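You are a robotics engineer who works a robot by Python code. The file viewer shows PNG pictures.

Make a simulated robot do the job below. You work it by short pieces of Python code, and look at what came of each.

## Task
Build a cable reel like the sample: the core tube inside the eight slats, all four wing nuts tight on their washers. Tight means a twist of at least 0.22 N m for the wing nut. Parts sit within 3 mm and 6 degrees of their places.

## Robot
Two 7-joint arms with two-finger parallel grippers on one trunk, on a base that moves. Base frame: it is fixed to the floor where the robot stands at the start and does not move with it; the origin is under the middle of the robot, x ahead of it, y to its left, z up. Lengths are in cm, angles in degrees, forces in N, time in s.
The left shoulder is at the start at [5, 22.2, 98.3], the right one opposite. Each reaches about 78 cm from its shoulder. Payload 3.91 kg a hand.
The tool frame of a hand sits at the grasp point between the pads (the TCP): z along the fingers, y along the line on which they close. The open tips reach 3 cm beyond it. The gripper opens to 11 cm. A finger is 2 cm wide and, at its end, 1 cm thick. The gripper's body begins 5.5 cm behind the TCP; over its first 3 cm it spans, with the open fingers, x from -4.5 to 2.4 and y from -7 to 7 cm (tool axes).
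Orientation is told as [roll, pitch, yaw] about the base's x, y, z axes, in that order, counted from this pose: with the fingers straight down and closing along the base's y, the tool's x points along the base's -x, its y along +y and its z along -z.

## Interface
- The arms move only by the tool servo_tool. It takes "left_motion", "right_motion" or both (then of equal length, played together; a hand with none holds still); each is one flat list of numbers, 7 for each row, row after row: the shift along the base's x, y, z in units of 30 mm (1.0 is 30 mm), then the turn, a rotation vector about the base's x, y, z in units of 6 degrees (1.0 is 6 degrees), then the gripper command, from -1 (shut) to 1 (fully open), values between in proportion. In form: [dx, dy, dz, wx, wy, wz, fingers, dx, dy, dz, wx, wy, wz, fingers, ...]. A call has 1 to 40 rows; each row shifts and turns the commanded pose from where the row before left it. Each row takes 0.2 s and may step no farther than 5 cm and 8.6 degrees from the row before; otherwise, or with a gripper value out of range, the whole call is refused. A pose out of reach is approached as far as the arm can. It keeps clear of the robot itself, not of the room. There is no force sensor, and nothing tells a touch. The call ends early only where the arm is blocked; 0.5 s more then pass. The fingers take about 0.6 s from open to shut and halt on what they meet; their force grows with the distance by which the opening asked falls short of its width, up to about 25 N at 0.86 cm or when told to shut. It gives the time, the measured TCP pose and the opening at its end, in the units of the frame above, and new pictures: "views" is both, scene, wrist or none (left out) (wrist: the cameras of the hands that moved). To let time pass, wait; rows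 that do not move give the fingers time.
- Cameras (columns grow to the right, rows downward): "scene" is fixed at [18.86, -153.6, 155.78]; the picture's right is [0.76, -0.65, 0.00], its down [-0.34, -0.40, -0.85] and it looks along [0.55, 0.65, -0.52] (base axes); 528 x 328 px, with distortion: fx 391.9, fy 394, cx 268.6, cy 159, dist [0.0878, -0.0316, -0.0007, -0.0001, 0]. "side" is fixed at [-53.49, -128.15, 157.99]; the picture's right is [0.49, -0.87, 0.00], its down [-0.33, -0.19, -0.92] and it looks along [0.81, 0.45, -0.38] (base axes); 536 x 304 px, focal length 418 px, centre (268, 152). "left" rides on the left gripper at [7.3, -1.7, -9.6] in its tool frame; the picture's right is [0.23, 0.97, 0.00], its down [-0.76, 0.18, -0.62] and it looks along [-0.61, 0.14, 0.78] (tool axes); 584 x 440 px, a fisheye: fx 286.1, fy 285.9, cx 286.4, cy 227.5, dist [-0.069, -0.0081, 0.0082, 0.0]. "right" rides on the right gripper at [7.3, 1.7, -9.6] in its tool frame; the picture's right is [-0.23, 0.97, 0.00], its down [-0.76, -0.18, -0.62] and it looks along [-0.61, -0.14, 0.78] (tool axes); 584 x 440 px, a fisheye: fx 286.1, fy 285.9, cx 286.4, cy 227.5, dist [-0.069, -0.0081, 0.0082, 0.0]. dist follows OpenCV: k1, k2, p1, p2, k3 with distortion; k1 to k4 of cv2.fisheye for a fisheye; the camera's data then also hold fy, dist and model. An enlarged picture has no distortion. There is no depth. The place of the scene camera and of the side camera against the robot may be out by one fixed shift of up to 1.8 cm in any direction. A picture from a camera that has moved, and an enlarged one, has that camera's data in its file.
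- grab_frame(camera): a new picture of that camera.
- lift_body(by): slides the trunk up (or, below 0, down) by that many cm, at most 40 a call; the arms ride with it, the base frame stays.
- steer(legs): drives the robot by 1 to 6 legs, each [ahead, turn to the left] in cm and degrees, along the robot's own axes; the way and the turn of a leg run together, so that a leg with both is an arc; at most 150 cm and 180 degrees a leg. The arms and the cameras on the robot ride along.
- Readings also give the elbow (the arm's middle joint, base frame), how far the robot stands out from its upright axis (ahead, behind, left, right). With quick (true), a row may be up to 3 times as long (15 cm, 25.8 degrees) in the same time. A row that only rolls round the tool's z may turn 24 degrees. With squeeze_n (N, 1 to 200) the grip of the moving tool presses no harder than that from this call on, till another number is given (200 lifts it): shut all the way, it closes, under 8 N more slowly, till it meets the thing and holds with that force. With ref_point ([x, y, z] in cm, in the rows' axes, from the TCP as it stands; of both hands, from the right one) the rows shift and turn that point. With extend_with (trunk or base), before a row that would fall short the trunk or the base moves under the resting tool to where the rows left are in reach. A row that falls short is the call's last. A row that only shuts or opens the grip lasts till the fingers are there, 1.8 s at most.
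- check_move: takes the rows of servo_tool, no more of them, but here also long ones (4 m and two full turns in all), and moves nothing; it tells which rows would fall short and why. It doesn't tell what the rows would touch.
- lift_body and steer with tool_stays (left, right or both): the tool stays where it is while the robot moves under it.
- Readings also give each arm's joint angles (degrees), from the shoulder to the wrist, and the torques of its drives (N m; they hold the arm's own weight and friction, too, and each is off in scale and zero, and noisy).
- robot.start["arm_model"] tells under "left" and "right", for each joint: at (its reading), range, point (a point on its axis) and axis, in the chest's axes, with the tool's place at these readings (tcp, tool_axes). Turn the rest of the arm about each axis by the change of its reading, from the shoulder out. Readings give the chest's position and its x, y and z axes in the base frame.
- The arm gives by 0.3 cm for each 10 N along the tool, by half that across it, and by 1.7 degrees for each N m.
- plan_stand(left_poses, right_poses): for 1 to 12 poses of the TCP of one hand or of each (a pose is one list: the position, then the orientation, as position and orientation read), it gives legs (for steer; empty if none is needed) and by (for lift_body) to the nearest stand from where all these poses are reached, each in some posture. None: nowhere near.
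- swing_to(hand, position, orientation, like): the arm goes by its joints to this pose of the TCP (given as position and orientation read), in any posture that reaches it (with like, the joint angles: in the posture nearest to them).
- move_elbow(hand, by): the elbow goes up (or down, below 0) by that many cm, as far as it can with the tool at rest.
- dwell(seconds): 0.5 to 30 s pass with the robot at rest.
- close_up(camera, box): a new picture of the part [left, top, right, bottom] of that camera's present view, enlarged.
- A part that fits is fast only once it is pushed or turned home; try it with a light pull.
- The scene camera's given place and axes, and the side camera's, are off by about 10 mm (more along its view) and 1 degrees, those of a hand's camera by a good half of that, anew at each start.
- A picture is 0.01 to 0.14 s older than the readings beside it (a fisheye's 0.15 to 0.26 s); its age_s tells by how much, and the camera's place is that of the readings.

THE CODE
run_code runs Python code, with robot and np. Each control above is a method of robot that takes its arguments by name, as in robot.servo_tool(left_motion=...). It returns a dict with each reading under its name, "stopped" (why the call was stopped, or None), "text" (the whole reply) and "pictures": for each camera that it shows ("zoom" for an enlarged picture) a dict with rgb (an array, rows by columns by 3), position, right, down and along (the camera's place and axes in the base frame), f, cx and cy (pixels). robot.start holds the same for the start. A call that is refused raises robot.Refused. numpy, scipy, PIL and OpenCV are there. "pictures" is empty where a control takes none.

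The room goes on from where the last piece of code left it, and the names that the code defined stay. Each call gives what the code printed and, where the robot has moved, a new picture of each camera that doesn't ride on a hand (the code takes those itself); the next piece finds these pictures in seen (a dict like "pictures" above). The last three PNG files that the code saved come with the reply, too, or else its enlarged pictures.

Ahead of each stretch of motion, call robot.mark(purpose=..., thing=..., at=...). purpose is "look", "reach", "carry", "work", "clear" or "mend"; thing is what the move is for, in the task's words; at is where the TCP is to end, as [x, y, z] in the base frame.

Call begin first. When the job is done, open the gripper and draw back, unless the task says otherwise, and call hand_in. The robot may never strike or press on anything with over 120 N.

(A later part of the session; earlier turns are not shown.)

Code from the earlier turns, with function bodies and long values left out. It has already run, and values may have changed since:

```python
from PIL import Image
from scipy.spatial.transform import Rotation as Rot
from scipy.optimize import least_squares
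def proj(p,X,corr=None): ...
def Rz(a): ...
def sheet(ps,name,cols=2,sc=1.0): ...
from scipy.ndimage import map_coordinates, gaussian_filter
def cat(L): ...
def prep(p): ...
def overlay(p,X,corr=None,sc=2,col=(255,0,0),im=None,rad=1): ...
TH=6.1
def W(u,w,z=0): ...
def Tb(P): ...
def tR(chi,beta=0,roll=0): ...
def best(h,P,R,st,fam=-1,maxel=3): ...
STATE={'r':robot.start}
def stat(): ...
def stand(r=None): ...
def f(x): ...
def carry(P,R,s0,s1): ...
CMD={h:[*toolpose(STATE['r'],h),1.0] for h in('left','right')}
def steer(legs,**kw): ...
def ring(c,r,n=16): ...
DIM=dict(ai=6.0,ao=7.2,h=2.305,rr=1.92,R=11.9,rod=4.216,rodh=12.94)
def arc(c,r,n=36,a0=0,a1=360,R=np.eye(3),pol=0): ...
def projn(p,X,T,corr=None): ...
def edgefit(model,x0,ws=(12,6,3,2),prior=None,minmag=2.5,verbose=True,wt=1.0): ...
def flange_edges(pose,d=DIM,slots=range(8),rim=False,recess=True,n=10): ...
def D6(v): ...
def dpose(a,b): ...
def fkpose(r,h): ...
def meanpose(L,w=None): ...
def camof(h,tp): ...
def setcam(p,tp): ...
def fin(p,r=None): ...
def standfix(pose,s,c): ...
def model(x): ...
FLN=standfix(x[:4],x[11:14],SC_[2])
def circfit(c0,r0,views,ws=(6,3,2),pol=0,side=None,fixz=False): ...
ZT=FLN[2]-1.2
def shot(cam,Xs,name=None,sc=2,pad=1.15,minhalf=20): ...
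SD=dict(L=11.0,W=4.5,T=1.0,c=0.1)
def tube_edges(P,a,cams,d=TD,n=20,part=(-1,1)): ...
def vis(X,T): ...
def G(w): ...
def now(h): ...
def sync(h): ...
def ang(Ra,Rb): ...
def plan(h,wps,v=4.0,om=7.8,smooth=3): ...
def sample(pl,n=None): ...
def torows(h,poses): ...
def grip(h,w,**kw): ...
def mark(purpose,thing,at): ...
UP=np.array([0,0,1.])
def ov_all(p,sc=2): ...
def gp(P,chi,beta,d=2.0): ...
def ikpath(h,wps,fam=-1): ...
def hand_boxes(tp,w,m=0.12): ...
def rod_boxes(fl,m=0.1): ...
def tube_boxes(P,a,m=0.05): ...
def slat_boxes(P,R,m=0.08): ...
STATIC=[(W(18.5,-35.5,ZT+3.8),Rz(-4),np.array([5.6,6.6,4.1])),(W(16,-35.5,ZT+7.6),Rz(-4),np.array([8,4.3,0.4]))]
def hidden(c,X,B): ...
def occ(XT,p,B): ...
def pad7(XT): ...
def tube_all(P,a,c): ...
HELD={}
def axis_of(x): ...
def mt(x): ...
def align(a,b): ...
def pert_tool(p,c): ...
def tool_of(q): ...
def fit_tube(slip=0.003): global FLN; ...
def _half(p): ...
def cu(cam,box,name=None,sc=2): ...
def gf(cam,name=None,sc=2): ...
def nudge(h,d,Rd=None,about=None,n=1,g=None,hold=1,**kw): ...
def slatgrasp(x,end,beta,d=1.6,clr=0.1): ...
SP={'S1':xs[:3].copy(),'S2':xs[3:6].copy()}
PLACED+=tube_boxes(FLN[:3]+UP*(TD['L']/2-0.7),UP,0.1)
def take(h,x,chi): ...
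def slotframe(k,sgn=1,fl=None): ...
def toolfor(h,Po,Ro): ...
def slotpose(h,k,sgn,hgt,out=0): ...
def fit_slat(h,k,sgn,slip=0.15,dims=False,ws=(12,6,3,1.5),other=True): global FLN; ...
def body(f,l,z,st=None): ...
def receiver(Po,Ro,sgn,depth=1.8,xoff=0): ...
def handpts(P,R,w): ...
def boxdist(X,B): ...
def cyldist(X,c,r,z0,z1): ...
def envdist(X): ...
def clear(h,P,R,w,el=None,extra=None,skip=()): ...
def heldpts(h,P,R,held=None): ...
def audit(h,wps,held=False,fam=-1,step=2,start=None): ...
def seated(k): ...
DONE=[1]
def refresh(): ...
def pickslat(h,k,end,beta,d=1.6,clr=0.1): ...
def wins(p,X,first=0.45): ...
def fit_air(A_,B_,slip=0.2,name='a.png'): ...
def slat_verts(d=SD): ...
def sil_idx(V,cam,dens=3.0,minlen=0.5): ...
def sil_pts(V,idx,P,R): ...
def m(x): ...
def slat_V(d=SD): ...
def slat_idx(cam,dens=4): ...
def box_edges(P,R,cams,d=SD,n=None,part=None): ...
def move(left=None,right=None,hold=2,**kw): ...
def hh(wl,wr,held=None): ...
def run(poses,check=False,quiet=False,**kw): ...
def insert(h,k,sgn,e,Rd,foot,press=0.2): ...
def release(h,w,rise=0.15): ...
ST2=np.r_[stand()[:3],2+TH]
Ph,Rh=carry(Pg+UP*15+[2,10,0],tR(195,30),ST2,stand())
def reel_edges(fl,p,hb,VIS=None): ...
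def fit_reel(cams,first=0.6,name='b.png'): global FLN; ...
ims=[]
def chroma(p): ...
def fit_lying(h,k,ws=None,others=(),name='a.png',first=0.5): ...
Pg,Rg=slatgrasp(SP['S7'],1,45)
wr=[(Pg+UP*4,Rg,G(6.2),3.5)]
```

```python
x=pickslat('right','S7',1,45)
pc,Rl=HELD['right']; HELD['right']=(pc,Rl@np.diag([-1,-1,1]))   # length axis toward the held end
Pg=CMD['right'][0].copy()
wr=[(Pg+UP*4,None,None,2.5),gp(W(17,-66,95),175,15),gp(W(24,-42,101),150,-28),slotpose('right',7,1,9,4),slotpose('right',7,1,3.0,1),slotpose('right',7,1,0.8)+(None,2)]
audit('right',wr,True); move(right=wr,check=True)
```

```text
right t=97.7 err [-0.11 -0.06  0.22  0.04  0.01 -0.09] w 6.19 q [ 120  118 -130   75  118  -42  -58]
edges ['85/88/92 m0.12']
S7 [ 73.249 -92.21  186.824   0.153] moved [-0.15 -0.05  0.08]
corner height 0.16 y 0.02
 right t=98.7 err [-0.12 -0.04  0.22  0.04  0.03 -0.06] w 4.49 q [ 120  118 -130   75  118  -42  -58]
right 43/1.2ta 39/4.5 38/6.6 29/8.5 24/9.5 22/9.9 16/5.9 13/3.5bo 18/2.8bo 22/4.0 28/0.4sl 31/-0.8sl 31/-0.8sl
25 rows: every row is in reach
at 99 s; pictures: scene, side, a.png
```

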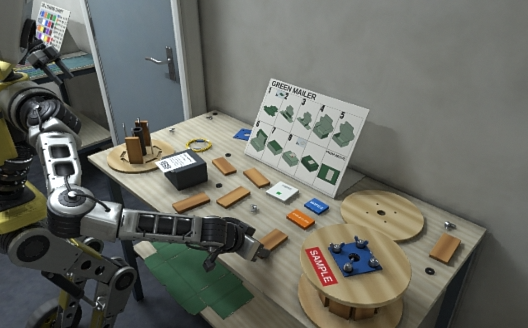

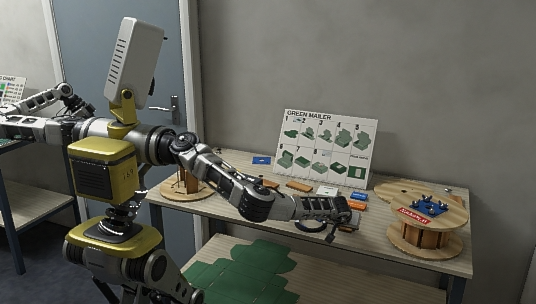

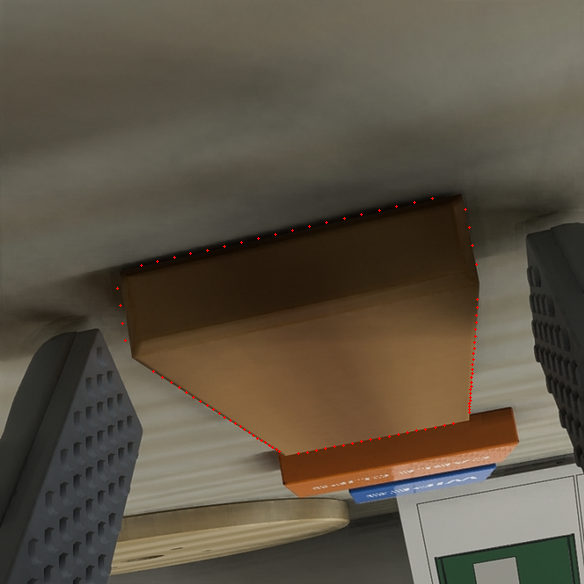

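```python
mark('carry','slat',slotpose('right',7,1,-0.7)[0]); move(right=wr)
STATE['fitid']+=1; e,Rd,foot=fit_slat('right',7,1,ws=(20,10,5,2.5,1.5))
```

```text
right t=103.8 err [-0.17 -0.08  0.1  -0.08  0.05  0.17] w 4.49 q [ 80  32 -85  77 127 -87  90]
edges ['107/111/376 m0.09', '70/77/376 m0.15', '90/90/374 m0.07']
foot (up,along,across) [0.701 0.036 0.161] rot [ 0.05 -0.84 -0.06] slip [-0.15  0.01  0.15 -0.09 -0.87 -0.06] flange [ 67.12 -25.28  81.11   6.26] dims
at 104 s; pictures: scene, side, a.png
```

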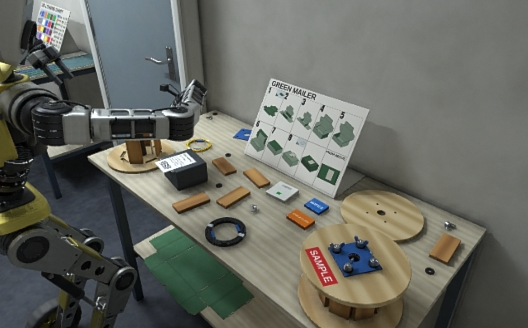

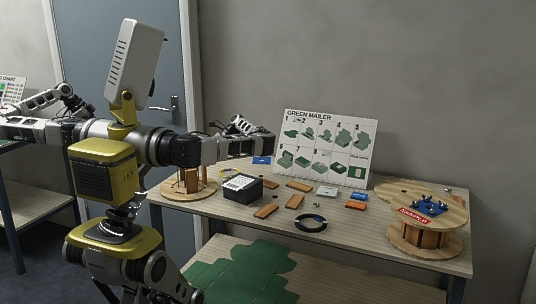

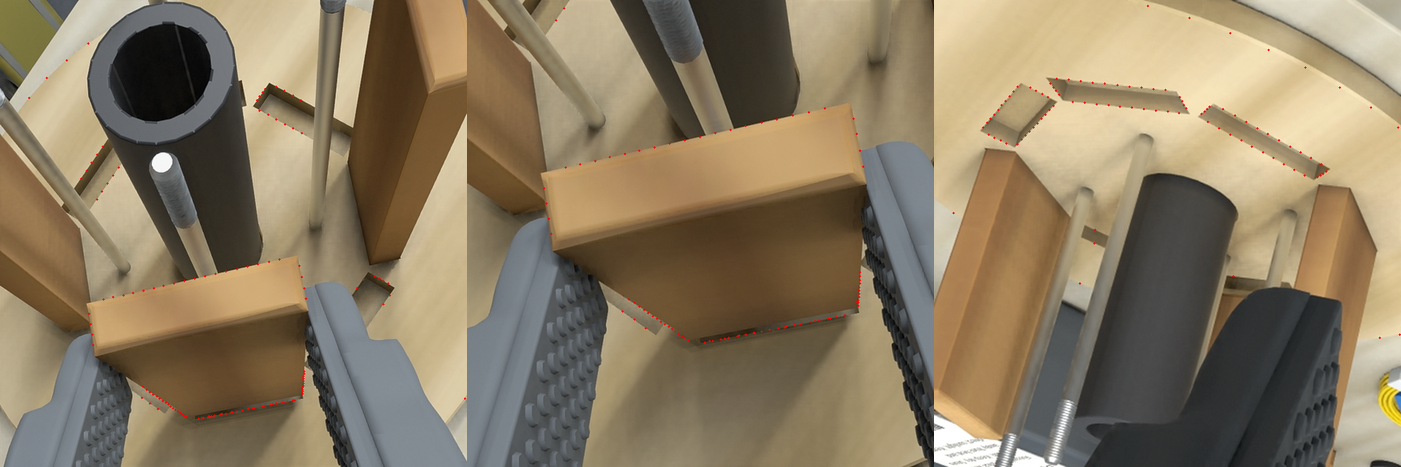

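```python
def edgesearch(p,uv,nn,pol,w,minmag=3,prefer=0.5,first=None):
    g=prep(p); s=np.arange(-w-1.5,w+1.51,0.5)
    if first is None: first=np.zeros(len(uv),bool)
    nn=nn*np.where(first&(pol!=0),pol,1)[:,None]; pol=np.where(first,0,pol)
    tt=np.c_[-nn[:,1],nn[:,0]]; prof=0
    for o in(-2,-1,0,1,2):
        pts=uv[:,None,:]+s[None,:,None]*nn[:,None,:]+o*tt[:,None,:]
        prof=prof+np.stack([map_coordinates(g[:,:,c],[pts[...,1],pts[...,0]],order=1,mode='nearest') for c in range(3)],-1)/5
    df=prof[:,2:]-prof[:,:-2]; d=np.linalg.norm(df,axis=-1)/np.sqrt(3); s2=s[1:-1]
    d=np.where(pol[:,None]!=0,np.maximum(df.mean(-1)*pol[:,None],0),d)
    loc=(d[:,1:-1]>=d[:,:-2])&(d[:,1:-1]>=d[:,2:]); dm=d[:,1:-1]*loc
    sc=dm*(1-prefer*(np.abs(s2[1:-1])/(w+1)))
    i=sc.argmax(1); thr=np.clip(0.35*dm.max(1),minmag,7.0); i1=(dm>=thr[:,None]).argmax(1)
    i=np.where(first,i1,i)+1; k=np.arange(len(uv)); a,b,c=d[k,i-1],d[k,i],d[k,i+1]
    off=s2[i]+0.5*np.clip(0.5*(a-c)/np.minimum(a-2*b+c,-1e-6),-1,1)
    H_,W_=g.shape[:2]; ok=(np.where(first,dm.max(1),sc.max(1))>minmag)&(uv[:,0]>3)&(uv[:,0]<W_-4)&(uv[:,1]>3)&(uv[:,1]<H_-4)
    return uv+off[:,None]*nn,ok,b
def edgefit(model,x0,ws=(12,6,3,2),prior=None,minmag=2.5,verbose=True,wt=1.0):
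    x=np.array(x0,float)
    for w in ws:
        M=model(x); obs=[]
        for p,X,T,corr in M:
            uv,nn,pol=projn(p,X,T,corr); e,ok,mag=edgesearch(p,uv,nn,pol,w,minmag,first=(T[:,6]==2) if T.shape[1]>6 else None)
            if T.shape[1]>6: ok&=T[:,6]>0
            obs.append((e,nn,ok))
        def f(x): return [(((proj(p,X,corr)-e)*nn).sum(1))[ok] for (p,X,T,corr),(e,nn,ok) in zip(model(x),obs)]
        s=max(0.6,w/4)
        def ff(x):
            r=np.concatenate(f(x))/s; r=np.sign(r)*np.sqrt(np.log1p(r*r))*wt
            return np.r_[r,prior(x)] if prior else r
        sol=least_squares(ff,x,x_scale='jac',max_nfev=15); x=sol.x
    rs=f(x)
    try: sd=np.sqrt(np.diag(np.linalg.inv(sol.jac.T@sol.jac)))
    except Exception: sd=x*0
    if verbose: print('edges',['%d/%d/%d m%.2f'%((np.abs(r)<1).sum(),len(r),(m[2][:,6]>0).sum() if m[2].shape[1]>6 else len(m[1]),np.median(np.abs(r)) if len(r) else 0) for r,m in zip(rs,M)])
    return x,sd,obs
def sil_pts(V,idx,P,R):
    a,b,t=idx; d=V[b]-V[a]; X=V[a]+d*t; d=d/np.linalg.norm(d,axis=1)[:,None]
    return P+X@R.T,np.c_[d@R.T,X@R.T,np.full(len(X),2.0)]
STATE['fitid']+=1; e,Rd,foot=fit_slat('right',7,1,ws=(14,7,4,2,1.5))
```

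```text
edges ['114/114/146 m0.07', '69/71/146 m0.13', '99/99/141 m0.05']
foot (up,along,across) [0.918 0.011 0.046] rot [ 0.03  0.27 -0.24] slip [ 0.16 -0.   -0.14 -0.13  1.11 -0.14] flange [ 67.1  -25.29  81.11   6.24] dims
at 104 s; pictures: a.png
```

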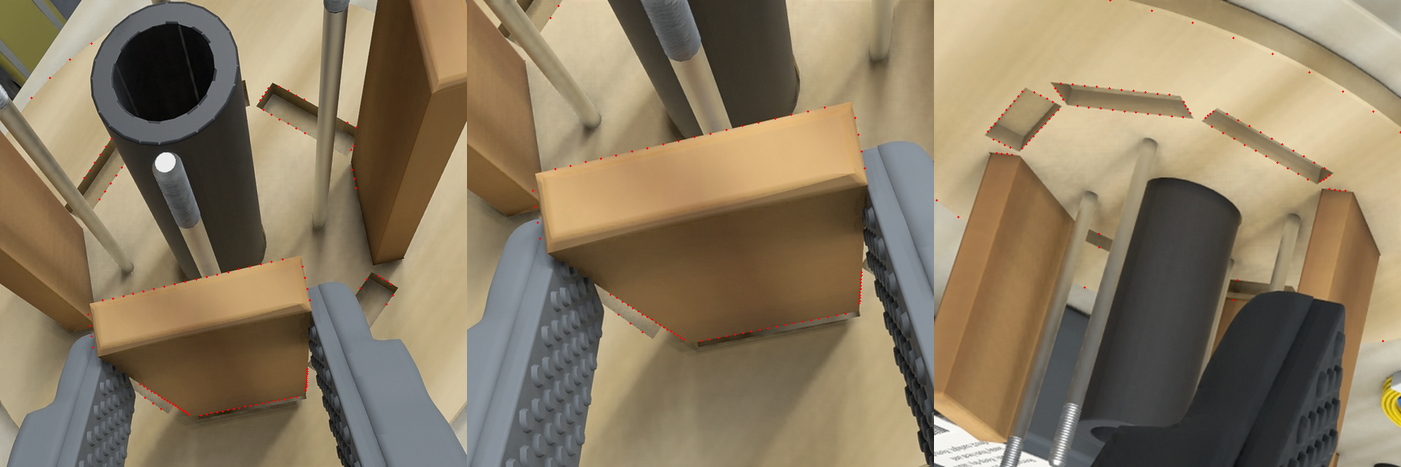

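```python
e=insert('right',7,1,e,Rd,foot)
st=stand(); hd=st[3]
# hand-over right -> left, vertical pick
Pg,Rg=slatgrasp(SP['S6'],1,0,2.0); Rs=Rz(SP['S6'][2]+180); H2=(Rg.T@(np.r_[SP['S6'][:2],ZT+.59]-Pg),Rg.T@Rs); print(H2)
for f_,l_,z_ in((42,-8,104),(42,-14,102),(38,-10,104),(46,-12,102),(42,-4,106)):
  for az in(90,75,105):
    for el in(40,55):
        Ro=Rz(hd+az)@Rot.from_euler('y',-el,degrees=True).as_matrix(); Po=body(f_,l_,z_)
        RA=Ro@H2[1].T; PA=Po-RA@H2[0]; a=best('right',PA,RA,st,-1,5)
        b=best('left',*receiver(Po,Ro,1),st,-1,5)
        print((f_,l_,z_,az,el),[None if o is None else int(o[0]) for o in (a,b)],clear('right',PA,RA,4.6,None if a is None else a[2][0])[0],end='; ')
    print()
print(receiver(Po,Ro,1)[1][:,0])
```

```text
right t=105.7 err [-0.16 -0.2   0.47  0.44  0.14 -0.15] w 4.49 q [ 79  32 -86  77 126 -86  89]
edges ['103/107/133 m0.12', '47/49/133 m0.09', '97/97/139 m0.06']
foot (up,along,across) [-0.615  0.02   0.076] rot [ 0.27 -0.04 -0.29] slip [-0.05  0.01  0.04 -0.01 -0.39  0.04] flange [ 67.09 -25.28  81.11   6.19] dims 
torques [11.29, 0.89, 3.96, 1.13, -0.11, -0.37, 0.06] [13.69, 0.82, 6.49, 0.97, 0.75, 0.06, 0.0]
(array([-2.525,  0.   ,  2.51 ]), array([[-1., -0.,  0.],
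       [-0.,  1.,  0.],
       [ 0.,  0., -1.]]))
(42, -8, 104, 90, 40) [36, 40] 9.0; (42, -8, 104, 90, 55) [35, 41] 8.2; 
(42, -8, 104, 75, 40) [26, 42] 8.5; (42, -8, 104, 75, 55) [23, 34] 6.0; 
(42, -8, 104, 105, 40) [37, 29] 9.5; (42, -8, 104, 105, 55) [35, 39] 8.7; 
(42, -14, 102, 90, 40) [37, 44] 11.3; (42, -14, 102, 90, 55) [38, 37] 10.6; 
(42, -14, 102, 75, 40) [27, 41] 10.8; (42, -14, 102, 75, 55) [26, 33] 7.9; 
(42, -14, 102, 105, 40) [34, 33] 11.7; (42, -14, 102, 105, 55) [31, 38] 10.9; 
(38, -10, 104, 90, 40) [26, 32] 10.2; (38, -10, 104, 90, 55) [26, 41] 9.5; 
(38, -10, 104, 75, 40) [17, 45] 9.8; (38, -10, 104, 75, 55) [15, 37] 3.9; 
(38, -10, 104, 105, 40) [36, 22] 10.1; (38, -10, 104, 105, 55) [35, 33] 9.3; 
(46, -12, 102, 90, 40) [41, 47] 10.8; (46, -12, 102, 90, 55) [41, 38] 10.0; 
(46, -12, 102, 75, 40) [35, 40] 10.2; (46, -12, 102, 75, 55) [34, 33] 9.5; 
(46, -12, 102, 105, 40) [33, 40] 11.3; (46, -12, 102, 105, 55) [31, 40] 10.6; 
(42, -4, 106, 90, 40) [37, 39] 9.5; (42, -4, 106, 90, 55) [35, 37] 8.9; 
(42, -4, 106, 75, 40) [27, 38] 9.4; (42, -4, 106, 75, 55) [23, 31] 6.7; 
(42, -4, 106, 105, 40) [37, 27] 9.7; (42, -4, 106, 105, 55) [37, 38] 9.0; 
[-0.921 -0.39   0.   ]
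at 106 s; pictures: scene, side, a.png
```

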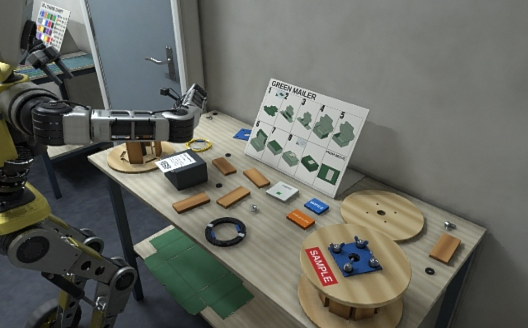

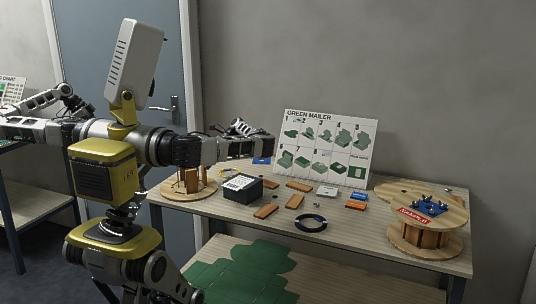

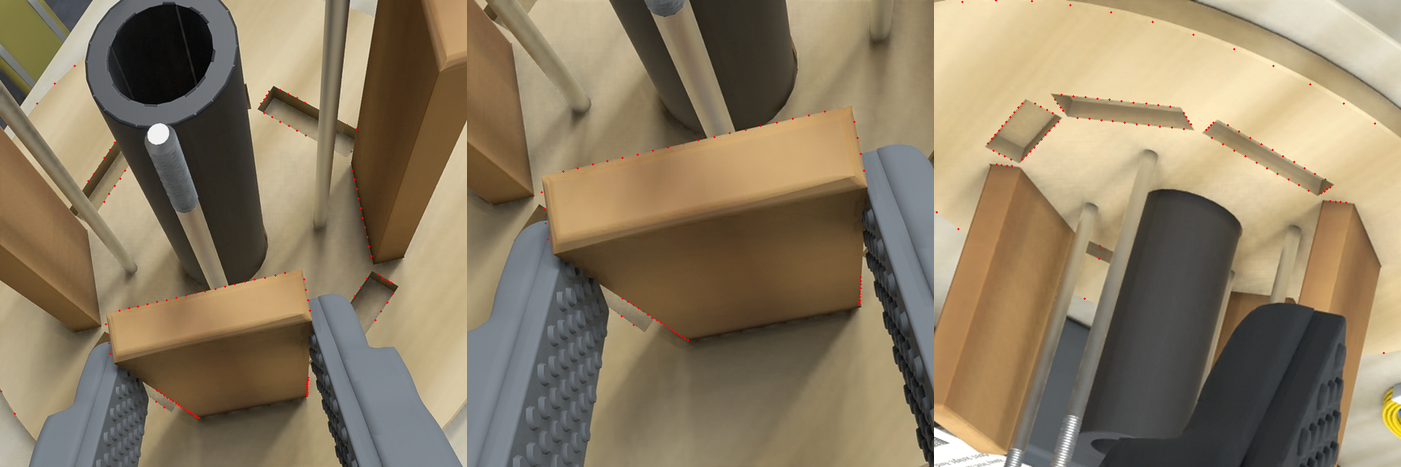

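```python
DONE.append(7); refresh()
P0_,R0_,_=CMD['right']
Pg,Rg=slatgrasp(SP['S3'],-1,10,1.5)
wr=[(P0_-R0_[:,2]*3.5+UP*2.5,None,None,2.5),gp(W(29,-35,96),200,-15)+(G(6.2),),(Pg+UP*5,Rg,G(6.2),3)]
audit('right',wr)
release('right',5.5,0.35)
mark('reach','slat',Pg); move(right=wr,check='go')
x=fit_lying('right','S3')
def fit_placed(cams,ks,name='b.png',first=0.3):
    """standing slats: height and lean against the flange"""
    STATE['fitid']+=1
    hb=STATIC+sum([hand_boxes(now(h),STATE['r'][h+'_width']) for h in('left','right')],[])+rod_boxes(FLN)+tube_boxes(FLN[:3]+UP*4.85,UP,0.1)
    vs=[shot(h,np.r_[ring(FLN[:3],8),ring(FLN[:3]+UP*10.5,7.5)]) for h in cams]; V=slat_V(); pre={}
    def sp(k,fl,y):
        c,Ro=slotframe(k,1,fl); R=Ro@Rot.from_rotvec(np.radians([0,y[1],0])).as_matrix(); return c+UP*(y[0]-0.7)+R[:,0]*SD['L']/2,R
    def m(x):
        out=[]
        for i,p in enumerate(vs):
            L=[]
            for j,k in enumerate(ks):
                P,R=sp(k,FLN,x[6*len(vs)+2*j:][:2])
                if (i,k) not in pre:
                    idx=slat_idx((p['position']-P)@R,2); X,T=sil_pts(V,idx,P,R)
                    pre[i,k]=(idx,2*(~hidden(p['position'],X,hb+[b for q in DONE if q!=k for b in seated(q)])&(X[:,2]>FLN[2]+0.1)))
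                X,T=sil_pts(V,pre[i,k][0],P,R); T[:,6]=pre[i,k][1]; L.append((X,T))
            if i not in pre: pre[i]=reel_edges(FLN,p,hb)
            out.append((p,*cat(L+[pre[i]]),D6(x[6*i:6*i+6])))
        return out
    n=6*len(vs)
    x,sd,_=edgefit(m,np.zeros(n+2*len(ks)),wins(vs[0],FLN[:3],first),prior=lambda x:np.r_[x[:n]/0.3,x[n:]/np.tile([0.3,2],len(ks))])
    print('slots',ks,'raised',x[n::2].round(2),'lean',x[n+1::2].round(2),'+-',sd[n::2].round(2),sd[n+1::2].round(2))
    sheet([overlay(p,vis(X,T),c,1.3) for p,X,T,c in m(x)],name)
fit_placed(['left','scene'],[1,5,7])
```

```text
right 31/-0.7sl 26/2.0sl 23/5.1 20/6.1 18/6.4 17/7.5 22/6.8 28/4.8 33/3.1bo 37/2.2bo 41/2.6bo 42/2.7bo
 right t=111.1 err [-0.02  0.04  0.18 -0.19 -0.22 -0.17] w 6.12 q [ 82  54 -88  78  94 -79 -51]
edges ['62/89/91 m0.45']
S3 [ 86.582 -50.999  82.118  -0.02 ] moved [0.03 0.31 0.29]
edges ['139/145/176 m0.10', '127/155/228 m0.23']
slots [1, 5, 7] raised [-0.06 -0.06 -0.  ] lean [ 0.42  0.07 -1.1 ] +- [0.04 0.01 0.04] [0.31 0.09 0.15]
at 111 s; pictures: scene, side, a.png, b.png
```

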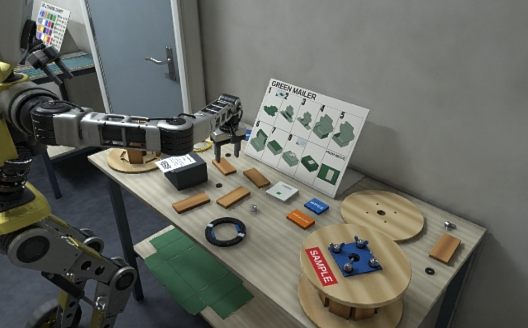

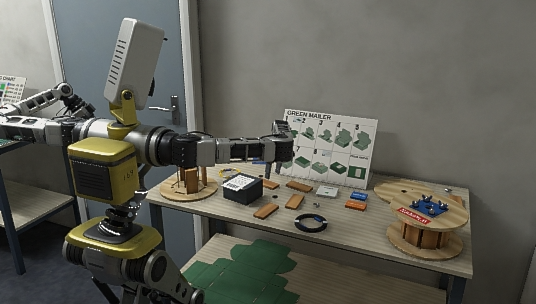

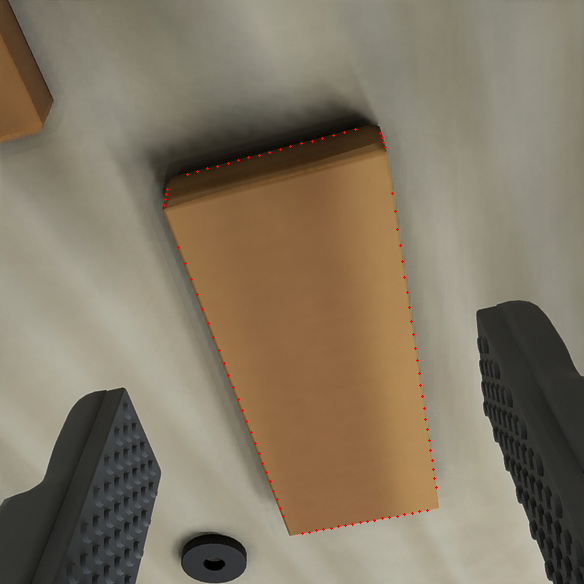

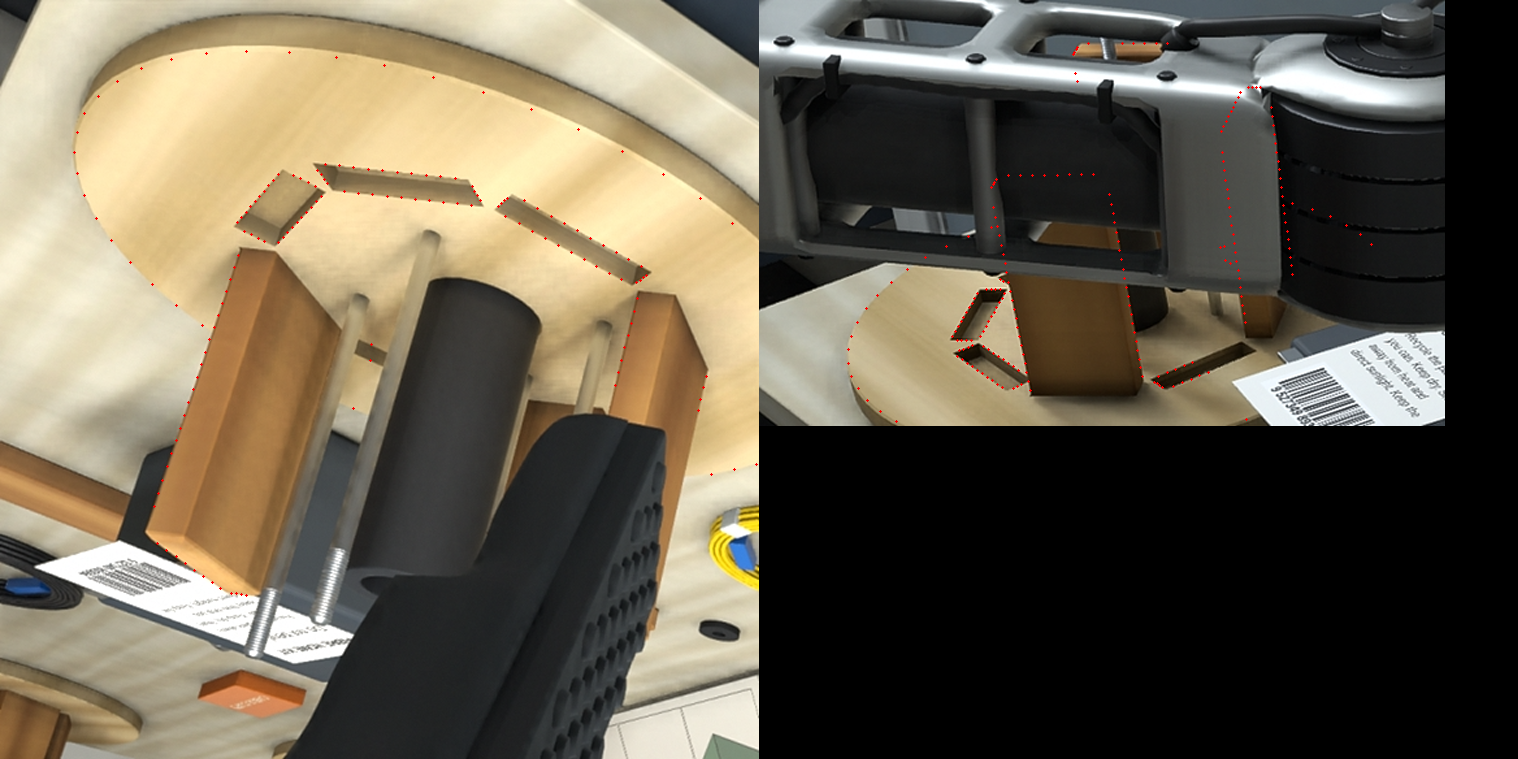

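```python
def hopose(st=None):
    st=stand() if st is None else st
    return body(42,-10,103,st),Rz(st[3]+90)@Rot.from_euler('y',-50,degrees=True).as_matrix()
def to_handover(xoff=0,via=(),lvia=(),go=True):
    Po,Ro=hopose(); PA,RA=toolfor('right',Po,Ro); PB,RB=receiver(Po,Ro,1,xoff=xoff)
    wr=[(CMD['right'][0]+UP*5,None,None,2.5)]+list(via)+[(PA,RA)]; wl=list(lvia)+[(PB-RB[:,2]*6,RB,G(3.4))]
    audit('right',wr,True); audit('left',wl); hh(wl,wr)
    if not go: return move(left=wl,right=wr,check=True)
    mark('carry','slat',PA); move(left=wl,right=wr,check='go')
x=pickslat('right','S3',-1,10,1.5)
to_handover(1.3,via=[gp(W(28,-44,96),265,20)],go=False)
```

```text
right t=112.6 err [-0.17  0.01  0.13 -0.04 -0.04  0.05] w 6.12 q [ 76  52 -88  75  92 -73 -53]
edges ['70/73/73 m0.19']
S3 [ 86.527 -51.106  82.241   0.103] moved [-0.05 -0.11  0.12]
corner height 0.13 y -0.13
 right t=113.7 err [-0.16 -0.03  0.09  0.2   0.28 -0.02] w 4.48 q [ 76  52 -88  75  93 -74 -53]
right 44/1.1ta 42/4.6 38/5.9 41/8.0 41/9.3 38/9.7 36/9.1
left 23/28.6 20/23.7 20/19.1 25/15.8 33/13.6 43/13.8 44/14.7 44/14.7
hand-hand [63.1, 56.2, 47.5, 37.0, 25.3, 14.5, 11.8]
15 rows: every row is in reach
at 114 s; pictures: scene, side, a.png
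```

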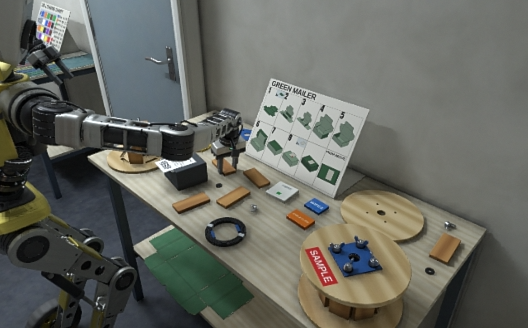

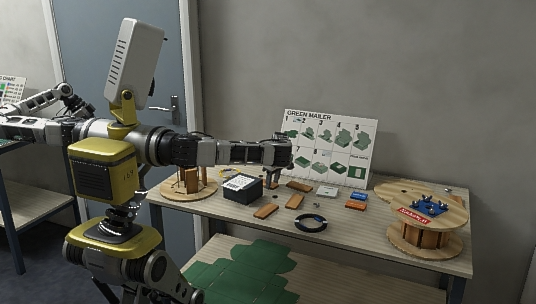

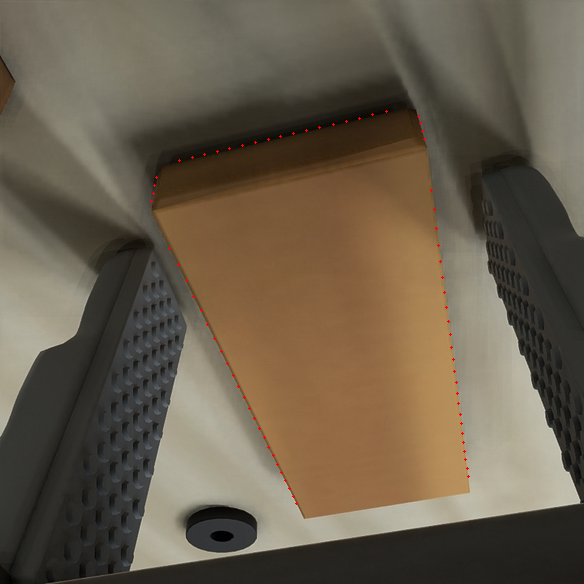

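```python
to_handover(1.3,via=[gp(W(28,-44,96),265,20)])
def meet(A_,B_,sgn,xoff):
    STATE['fitid']+=1; Po2,Ro2=fit_air(A_,B_,name='b.png')
    PB,RB=receiver(Po2,Ro2,sgn,xoff=xoff); sync(B_); assert np.linalg.norm(PB-CMD[B_][0]-RB[:,2]*6)<1.5
    mark('reach','slat',PB); move(**{B_:[(PB-RB[:,2]*3,RB,None,3),(PB,RB,None,1.5)]})
    STATE['fitid']+=1; Po2,Ro2=fit_air(A_,B_,0.05); P,R=now(B_); endp=R.T@(Po2+Ro2[:,0]*SD['L']/2-P); Rl=R.T@Ro2
    print('end in B',endp,Rl.round(3).tolist()); return endp,Rl
endp,Rl=meet('right','left',1,1.3)
```

```text
right 44/1.1ta 42/4.6 38/5.9 41/8.0 41/9.3 38/9.7 36/9.1
left 23/28.6 20/23.7 20/19.1 25/15.8 33/13.6 43/13.8 44/14.7 44/14.7
hand-hand [63.1, 56.2, 47.5, 37.0, 25.3, 14.5, 11.8]
 left t=117.3 err [ 0.04  0.1  -0.01  0.11  0.03  0.14] w 3.43 q [ 98  28 -72  94 113 -74  69]
 right t=117.3 err [-0.06 -0.17 -0.05 -0.08 -0.    0.26] w 4.48 q [ 73  64 -70 107 134 -60 -61]
edges ['56/56/56 m0.09', '77/77/77 m0.08']
slip [ 0.02 -0.02  0.02  0.13 -0.16  0.47] camB [-0.11  0.02  0.03  0.14  0.02  0.08]
 left t=119.0 err [ 0.02 -0.2  -0.12 -0.26  0.11 -0.01] w 3.43 q [ 94  23 -75  94 107 -68  72]
edges ['55/56/56 m0.09', '77/77/77 m0.06']
slip [-0.    0.   -0.   -0.01 -0.02 -0.02] camB [-0.09  0.11 -0.21  0.1   0.06  0.09]
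end in B [1.24  0.082 1.241] [[0.002, 1.0, 0.002], [-0.004, 0.002, -1.0], [-1.0, 0.002, 0.004]]
at 119 s; pictures: scene, side, b.png, a.png
```

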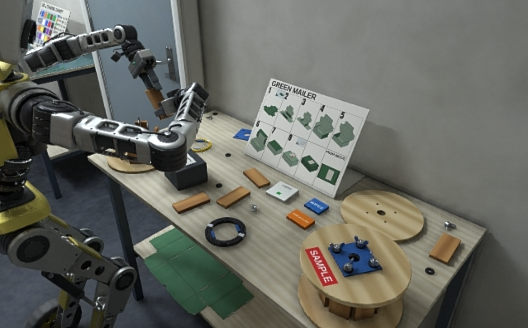

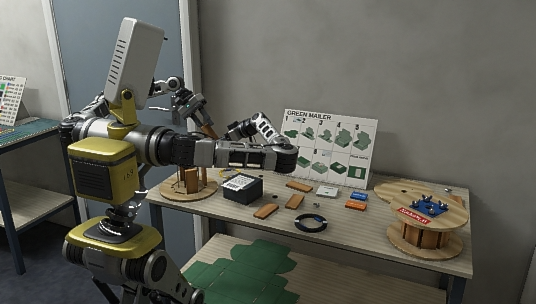

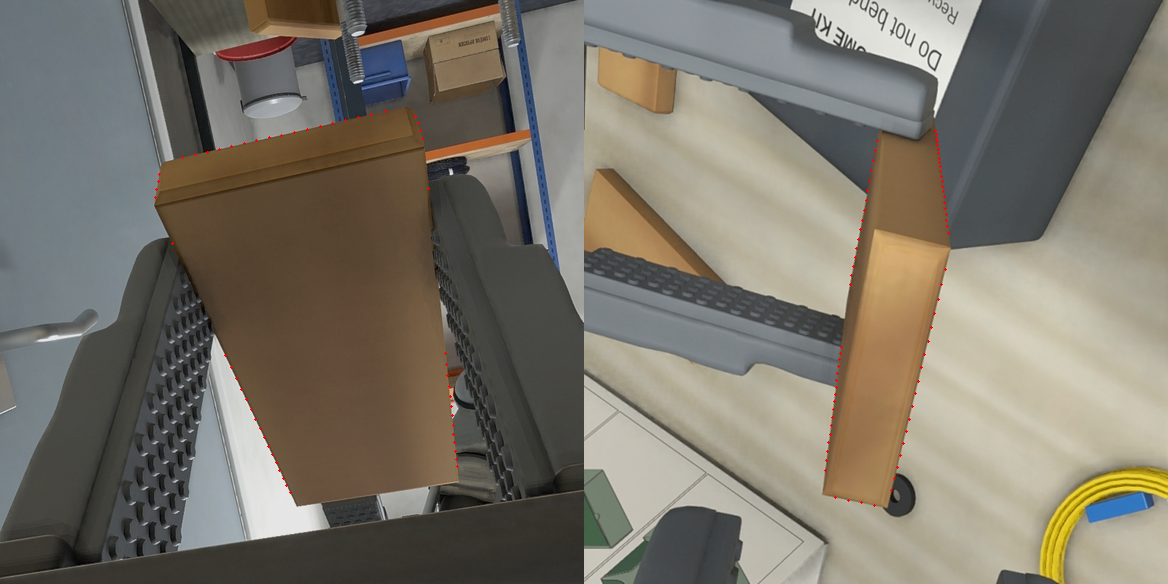

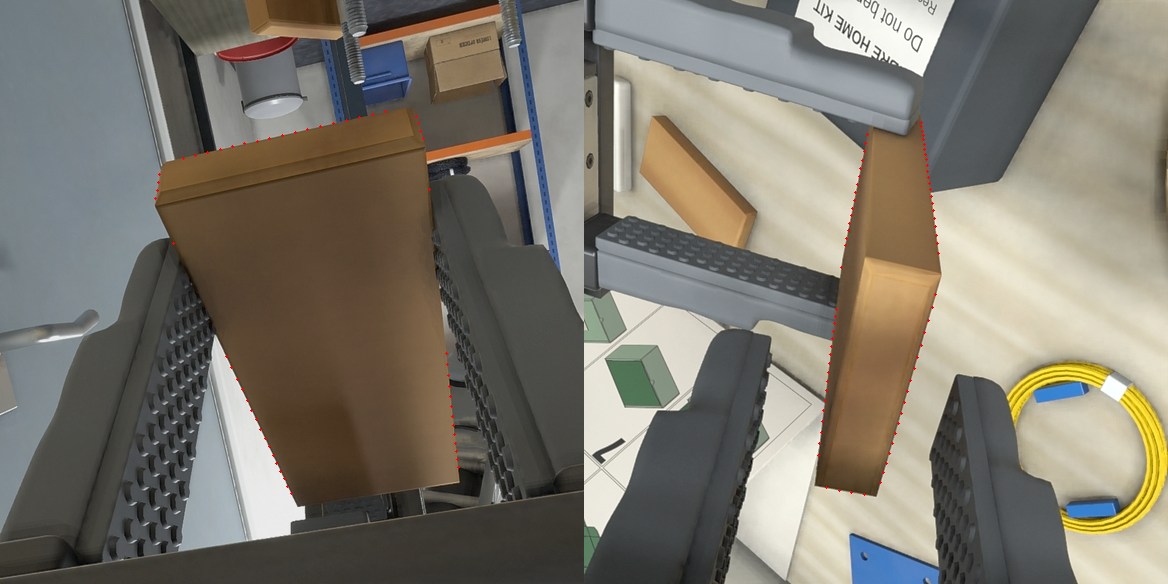

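```python
def passover(A_,B_,endp,Rl,xoff):
    P,R=now(B_); d=np.array([endp[0]-xoff,endp[1],0]); 
    if abs(d[0])<0.25 and xoff==0: d[0]=0
    Pc,Rc,_=CMD[B_]; run({B_:[(Pc+R@d,Rc,G(2.0)),(Pc+R@d,Rc,-1)]+[(Pc+R@d,Rc,-1)]*2},quiet=True)
    print('width',STATE['r'][B_+'_width']); assert 1.0<STATE['r'][B_+'_width']<1.3
    Rl=align(Rl[:,2],np.array([0,np.sign(Rl[1,2]),0]))@Rl
    HELD[B_]=(endp-d-Rl[:,0]*SD['L']/2,Rl)
    mark('clear','slat',CMD[A_][0]-CMD[A_][1][:,2]*6); grip(A_,6.2,quiet=True)
def pick_sgn(h,k,chi):
    return max((1,-1),key=lambda s:slotpose(h,k,s,0)[1][:,0]@Rz(chi)[:,0])
def halfway(Ra,Rb,t=0.5): return Rot.from_rotvec(Rot.from_matrix(Rb@Ra.T).as_rotvec()*t).as_matrix()@Ra
def footpose(h,foot,R):
    pc,Rl=HELD[h]; return np.array(foot)-R@(pc-Rl[:,0]*SD['L']/2),R
passover('right','left',endp,Rl,1.4)
k=3; sg=pick_sgn('left',k,231); c,Ro=slotframe(k,sg); out=Ro[:,2]*sg; Rf=slotpose('left',k,sg,0)[1]; PL,RL,_=CMD['left']; PR,RR,_=CMD['right']
wl=[(PL+UP*1.0-RL[:,2]*1.0,None,None,0.7),footpose('left',FLN[:3]+out*5+UP*16,halfway(RL,Rf,0.45)),footpose('left',c+out*3.5+UP*11,halfway(RL,Rf,0.9)),slotpose('left',k,sg,3.5,1.3),slotpose('left',k,sg,0.8)+(None,2)]
Pg,Rg=slatgrasp(SP['S4'],-1,0,3.0)
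wr=[(PR-RR[:,2]*5,None,None,3),(Pg+UP*11-[4,0,0],halfway(RR,Rg,0.8)),(Pg+UP*4.5,Rg,G(6.2),3)]
audit('left',wl,True); audit('right',wr); hh(wl,wr); move(left=wl,right=wr,check=True)
```

```text
width 1.1
left 47/9.1 48/9.5 41/6.1 27/3.4ro 21/2.0ro 19/1.5sl 21/1.1sl 25/-0.4sl 25/-0.6sl
right 37/9.9 38/12.9 35/11.0 35/8.5 32/9.8 34/9.3 35/5.4 36/4.6
hand-hand [6.3, 10.7, 20.7, 34.2, 41.8, 43.9, 41.3, 39.2]
18 rows: every row is in reach
at 121 s; pictures: scene, side
```

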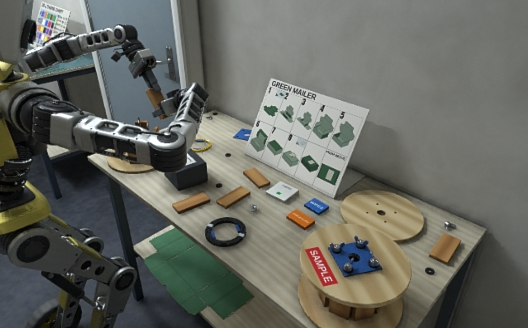

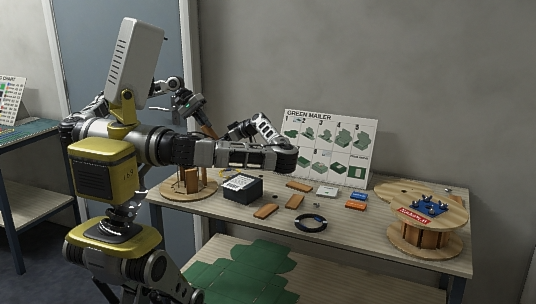

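```python
def slotpath(h,k,sg):
    c,Ro=slotframe(k,sg); out=Ro[:,2]*sg; Rf=slotpose(h,k,sg,0)[1]; P,R,_=CMD[h]; w=[(P+UP*1.0-R[:,2]*1.0,None,None,0.7)]
    if k in(1,2,3,4): w+=[footpose(h,FLN[:3]+out*6+UP*17,halfway(R,Rf,0.5)),footpose(h,c+out*4.5+UP*12,halfway(R,Rf,0.9))]
    else: w+=[footpose(h,c+out*4+UP*13,halfway(R,Rf,0.8))]
    return w+[slotpose(h,k,sg,4,1.6),slotpose(h,k,sg,0.8)+(None,2)]
wl=slotpath('left',3,sg); audit('left',wl,True,step=1)
mark('carry','slat',slotpose('left',3,sg,-0.7)[0]); move(left=wl,right=wr,check='go')
STATE['fitid']+=1; e,Rd,foot=fit_slat('left',3,sg,ws=(14,7,4,2,1.5))
```

```text
left 47/9.1 47/9.4 48/9.5 46/8.2 40/6.2 33/4.7 27/4.2 23/3.2ro 20/3.4ro 19/3.4sl 18/2.6sl 19/2.3sl 21/1.2sl 23/0.2sl 25/-0.3sl 25/-0.6sl 25/-0.6sl
 left t=124.4 err [-0.2  -0.13 -0.16  0.14 -0.    0.08] w 1.09 q [100  26 -98 118  97 -82 135]
 right t=124.4 err [-0.15 -0.14  0.05  0.27  0.15  0.32] w 6.2 q [ 81  48 -84  49  86 -86 -74]
edges ['154/166/176 m0.10', '91/97/176 m0.11']
foot (up,along,across) [ 0.727  0.216 -0.154] rot [ 0.18  0.35 -0.19] slip [-0.06  0.03 -0.04 -0.31 -0.15  0.17] flange [ 67.14 -25.24  81.11   6.28] dims
at 124 s; pictures: scene, side, a.png
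```

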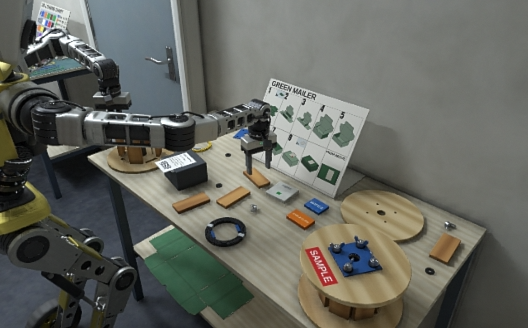

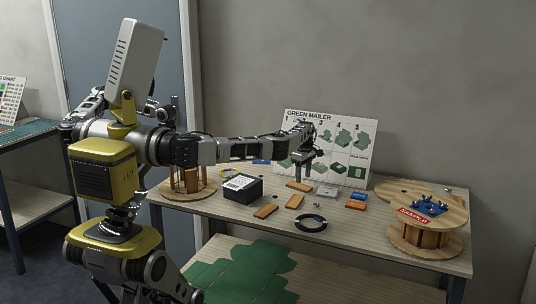

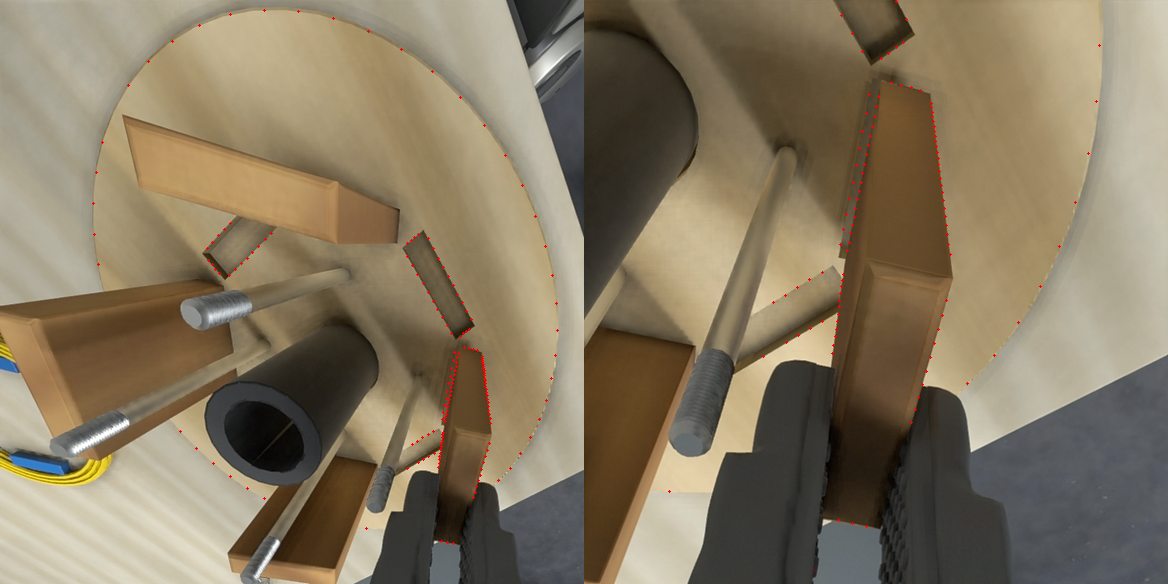

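```python
def seat(h,k,sg,e,Rd,foot):
    if np.hypot(e[0],e[1])>0.2:
        nudge(h,-e+UP*0.35,Rd,foot,n=1,hold=2); STATE['fitid']+=1
        e,Rd,foot=fit_slat(h,k,sg,slip=0.04,ws=(8,4,2,1.5))
        assert np.hypot(e[0],e[1])<0.22
    return insert(h,k,sg,e,Rd,foot)
e=seat('left',3,sg,e,Rd,foot)
```

```text
left t=125.1 err [-0.08 -0.09 -0.16 -0.16 -0.07 -0.12] w 1.09 q [100  27 -98 118  96 -82 134]
edges ['154/167/167 m0.13', '90/100/167 m0.16']
foot (up,along,across) [ 0.372 -0.066  0.171] rot [ 0.23 -0.23  0.2 ] slip [-0.01  0.    0.01 -0.02 -0.06  0.09] flange [ 67.1  -25.22  81.11   6.23] dims 
 left t=127.0 err [-0.04 -0.04  0.04 -0.01 -0.15 -0.07] w 1.1 q [  99   26 -100  118   94  -81  135]
edges ['135/139/139 m0.11', '70/76/139 m0.10']
foot (up,along,across) [-0.682 -0.002  0.008] rot [-0.01  0.09 -0.03] slip [ 0.02  0.   -0.02 -0.07  0.19 -0.03] flange [ 67.14 -25.14  81.11   6.29] dims 
torques [7.88, 0.17, 6.59, 0.68, 0.0, -0.01, 0.01] [8.73, -0.84, 7.65, 0.82, 0.08, 0.01, 0.07]
at 127 s; pictures: scene, side, a.png
```

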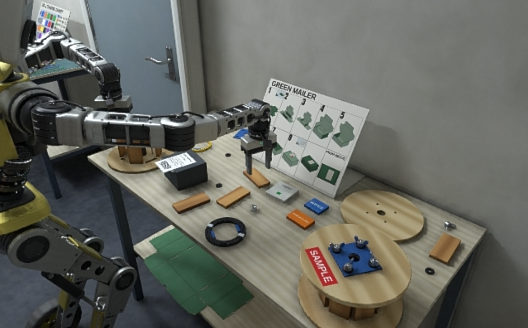

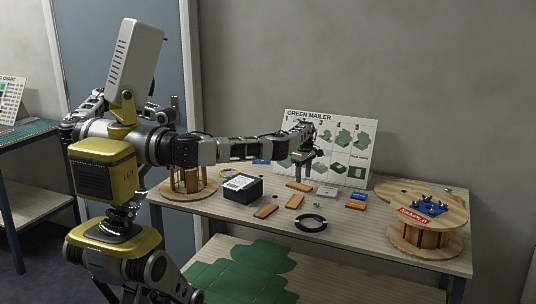

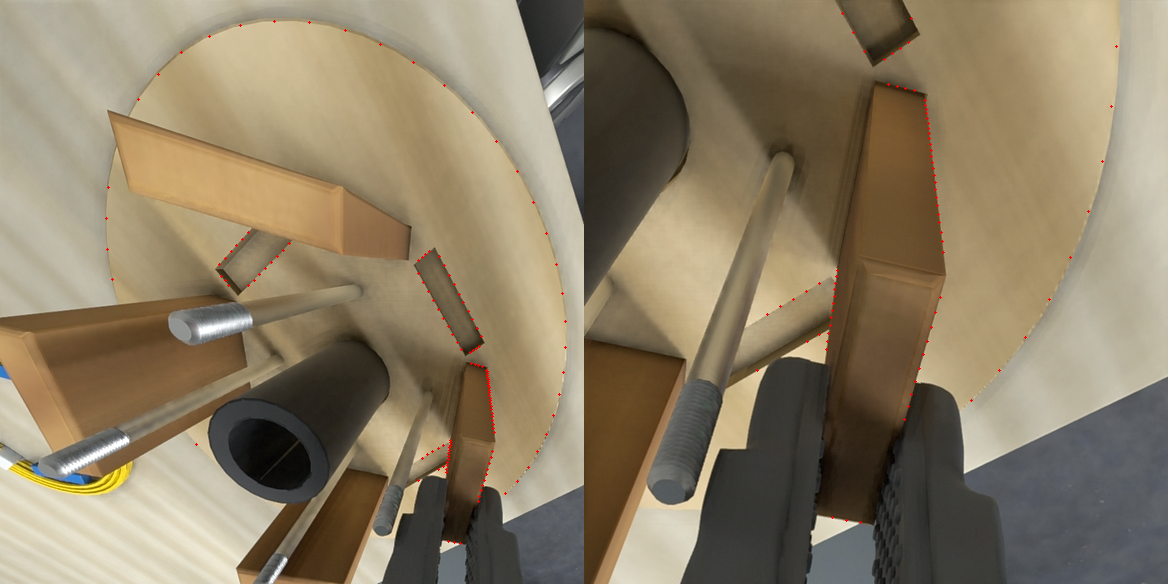

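```python
def leave(h,k,w=1.65):
    DONE.append(k); refresh(); P,R,g=CMD[h]; mark('clear','slat',P+UP*7)
    run({h:[(P+UP*0.15,R,G(w))]*3+[(P+UP*z,R,G(w)) for z in(0.8,2.2,4,5.8,7)]+[(P+UP*7,R,G(w))]*2},quiet=True)
leave('left',3)
fit_placed(['left'],[1,3,5,7])
x=fit_lying('right','S4'); mark('reach','slat',slatgrasp(SP['S4'],-1,0,3.0)[0])
x=pickslat('right','S4',-1,0,3.0)
to_handover(0,via=[gp(W(26,-50,96),268,20)],go=False)
```

```text
edges ['292/316/328 m0.18']
slots [1, 3, 5, 7] raised [-0.14  0.03 -0.28  0.04] lean [-0.38 -0.18  0.55  0.47] +- [0.07 0.07 0.07 0.06] [0.28 0.14 0.11 0.24]
edges ['84/90/90 m0.50']
S4 [ 90.929 -64.642  82.456   0.054] moved [0.02 0.17 0.44]
 right t=130.6 err [ 0.01  0.04  0.02  0.01 -0.03 -0.12] w 6.2 q [ 77  45 -86  45  87 -80 -75]
edges ['65/72/73 m0.19']
S4 [ 90.912 -64.652  82.46    0.066] moved [-0.02 -0.01  0.  ]
corner height 0.05 y 0.02
 right t=131.6 err [ 0.02  0.04  0.02  0.01 -0.04 -0.16] w 4.5 q [ 77  45 -86  45  87 -80 -75]
right 39/1.0ta 36/5.2 35/7.7 34/8.7 38/8.1 40/9.3 36/9.9 35/9.2
left 27/3.0ro 29/5.5 33/8.5 38/11.5 45/14.1 45/14.7
hand-hand [40.1, 38.6, 35.1, 28.6, 21.4, 15.1, 9.9]
16 rows: every row is in reach
at 132 s; pictures: scene, side, b.png, a.png
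```

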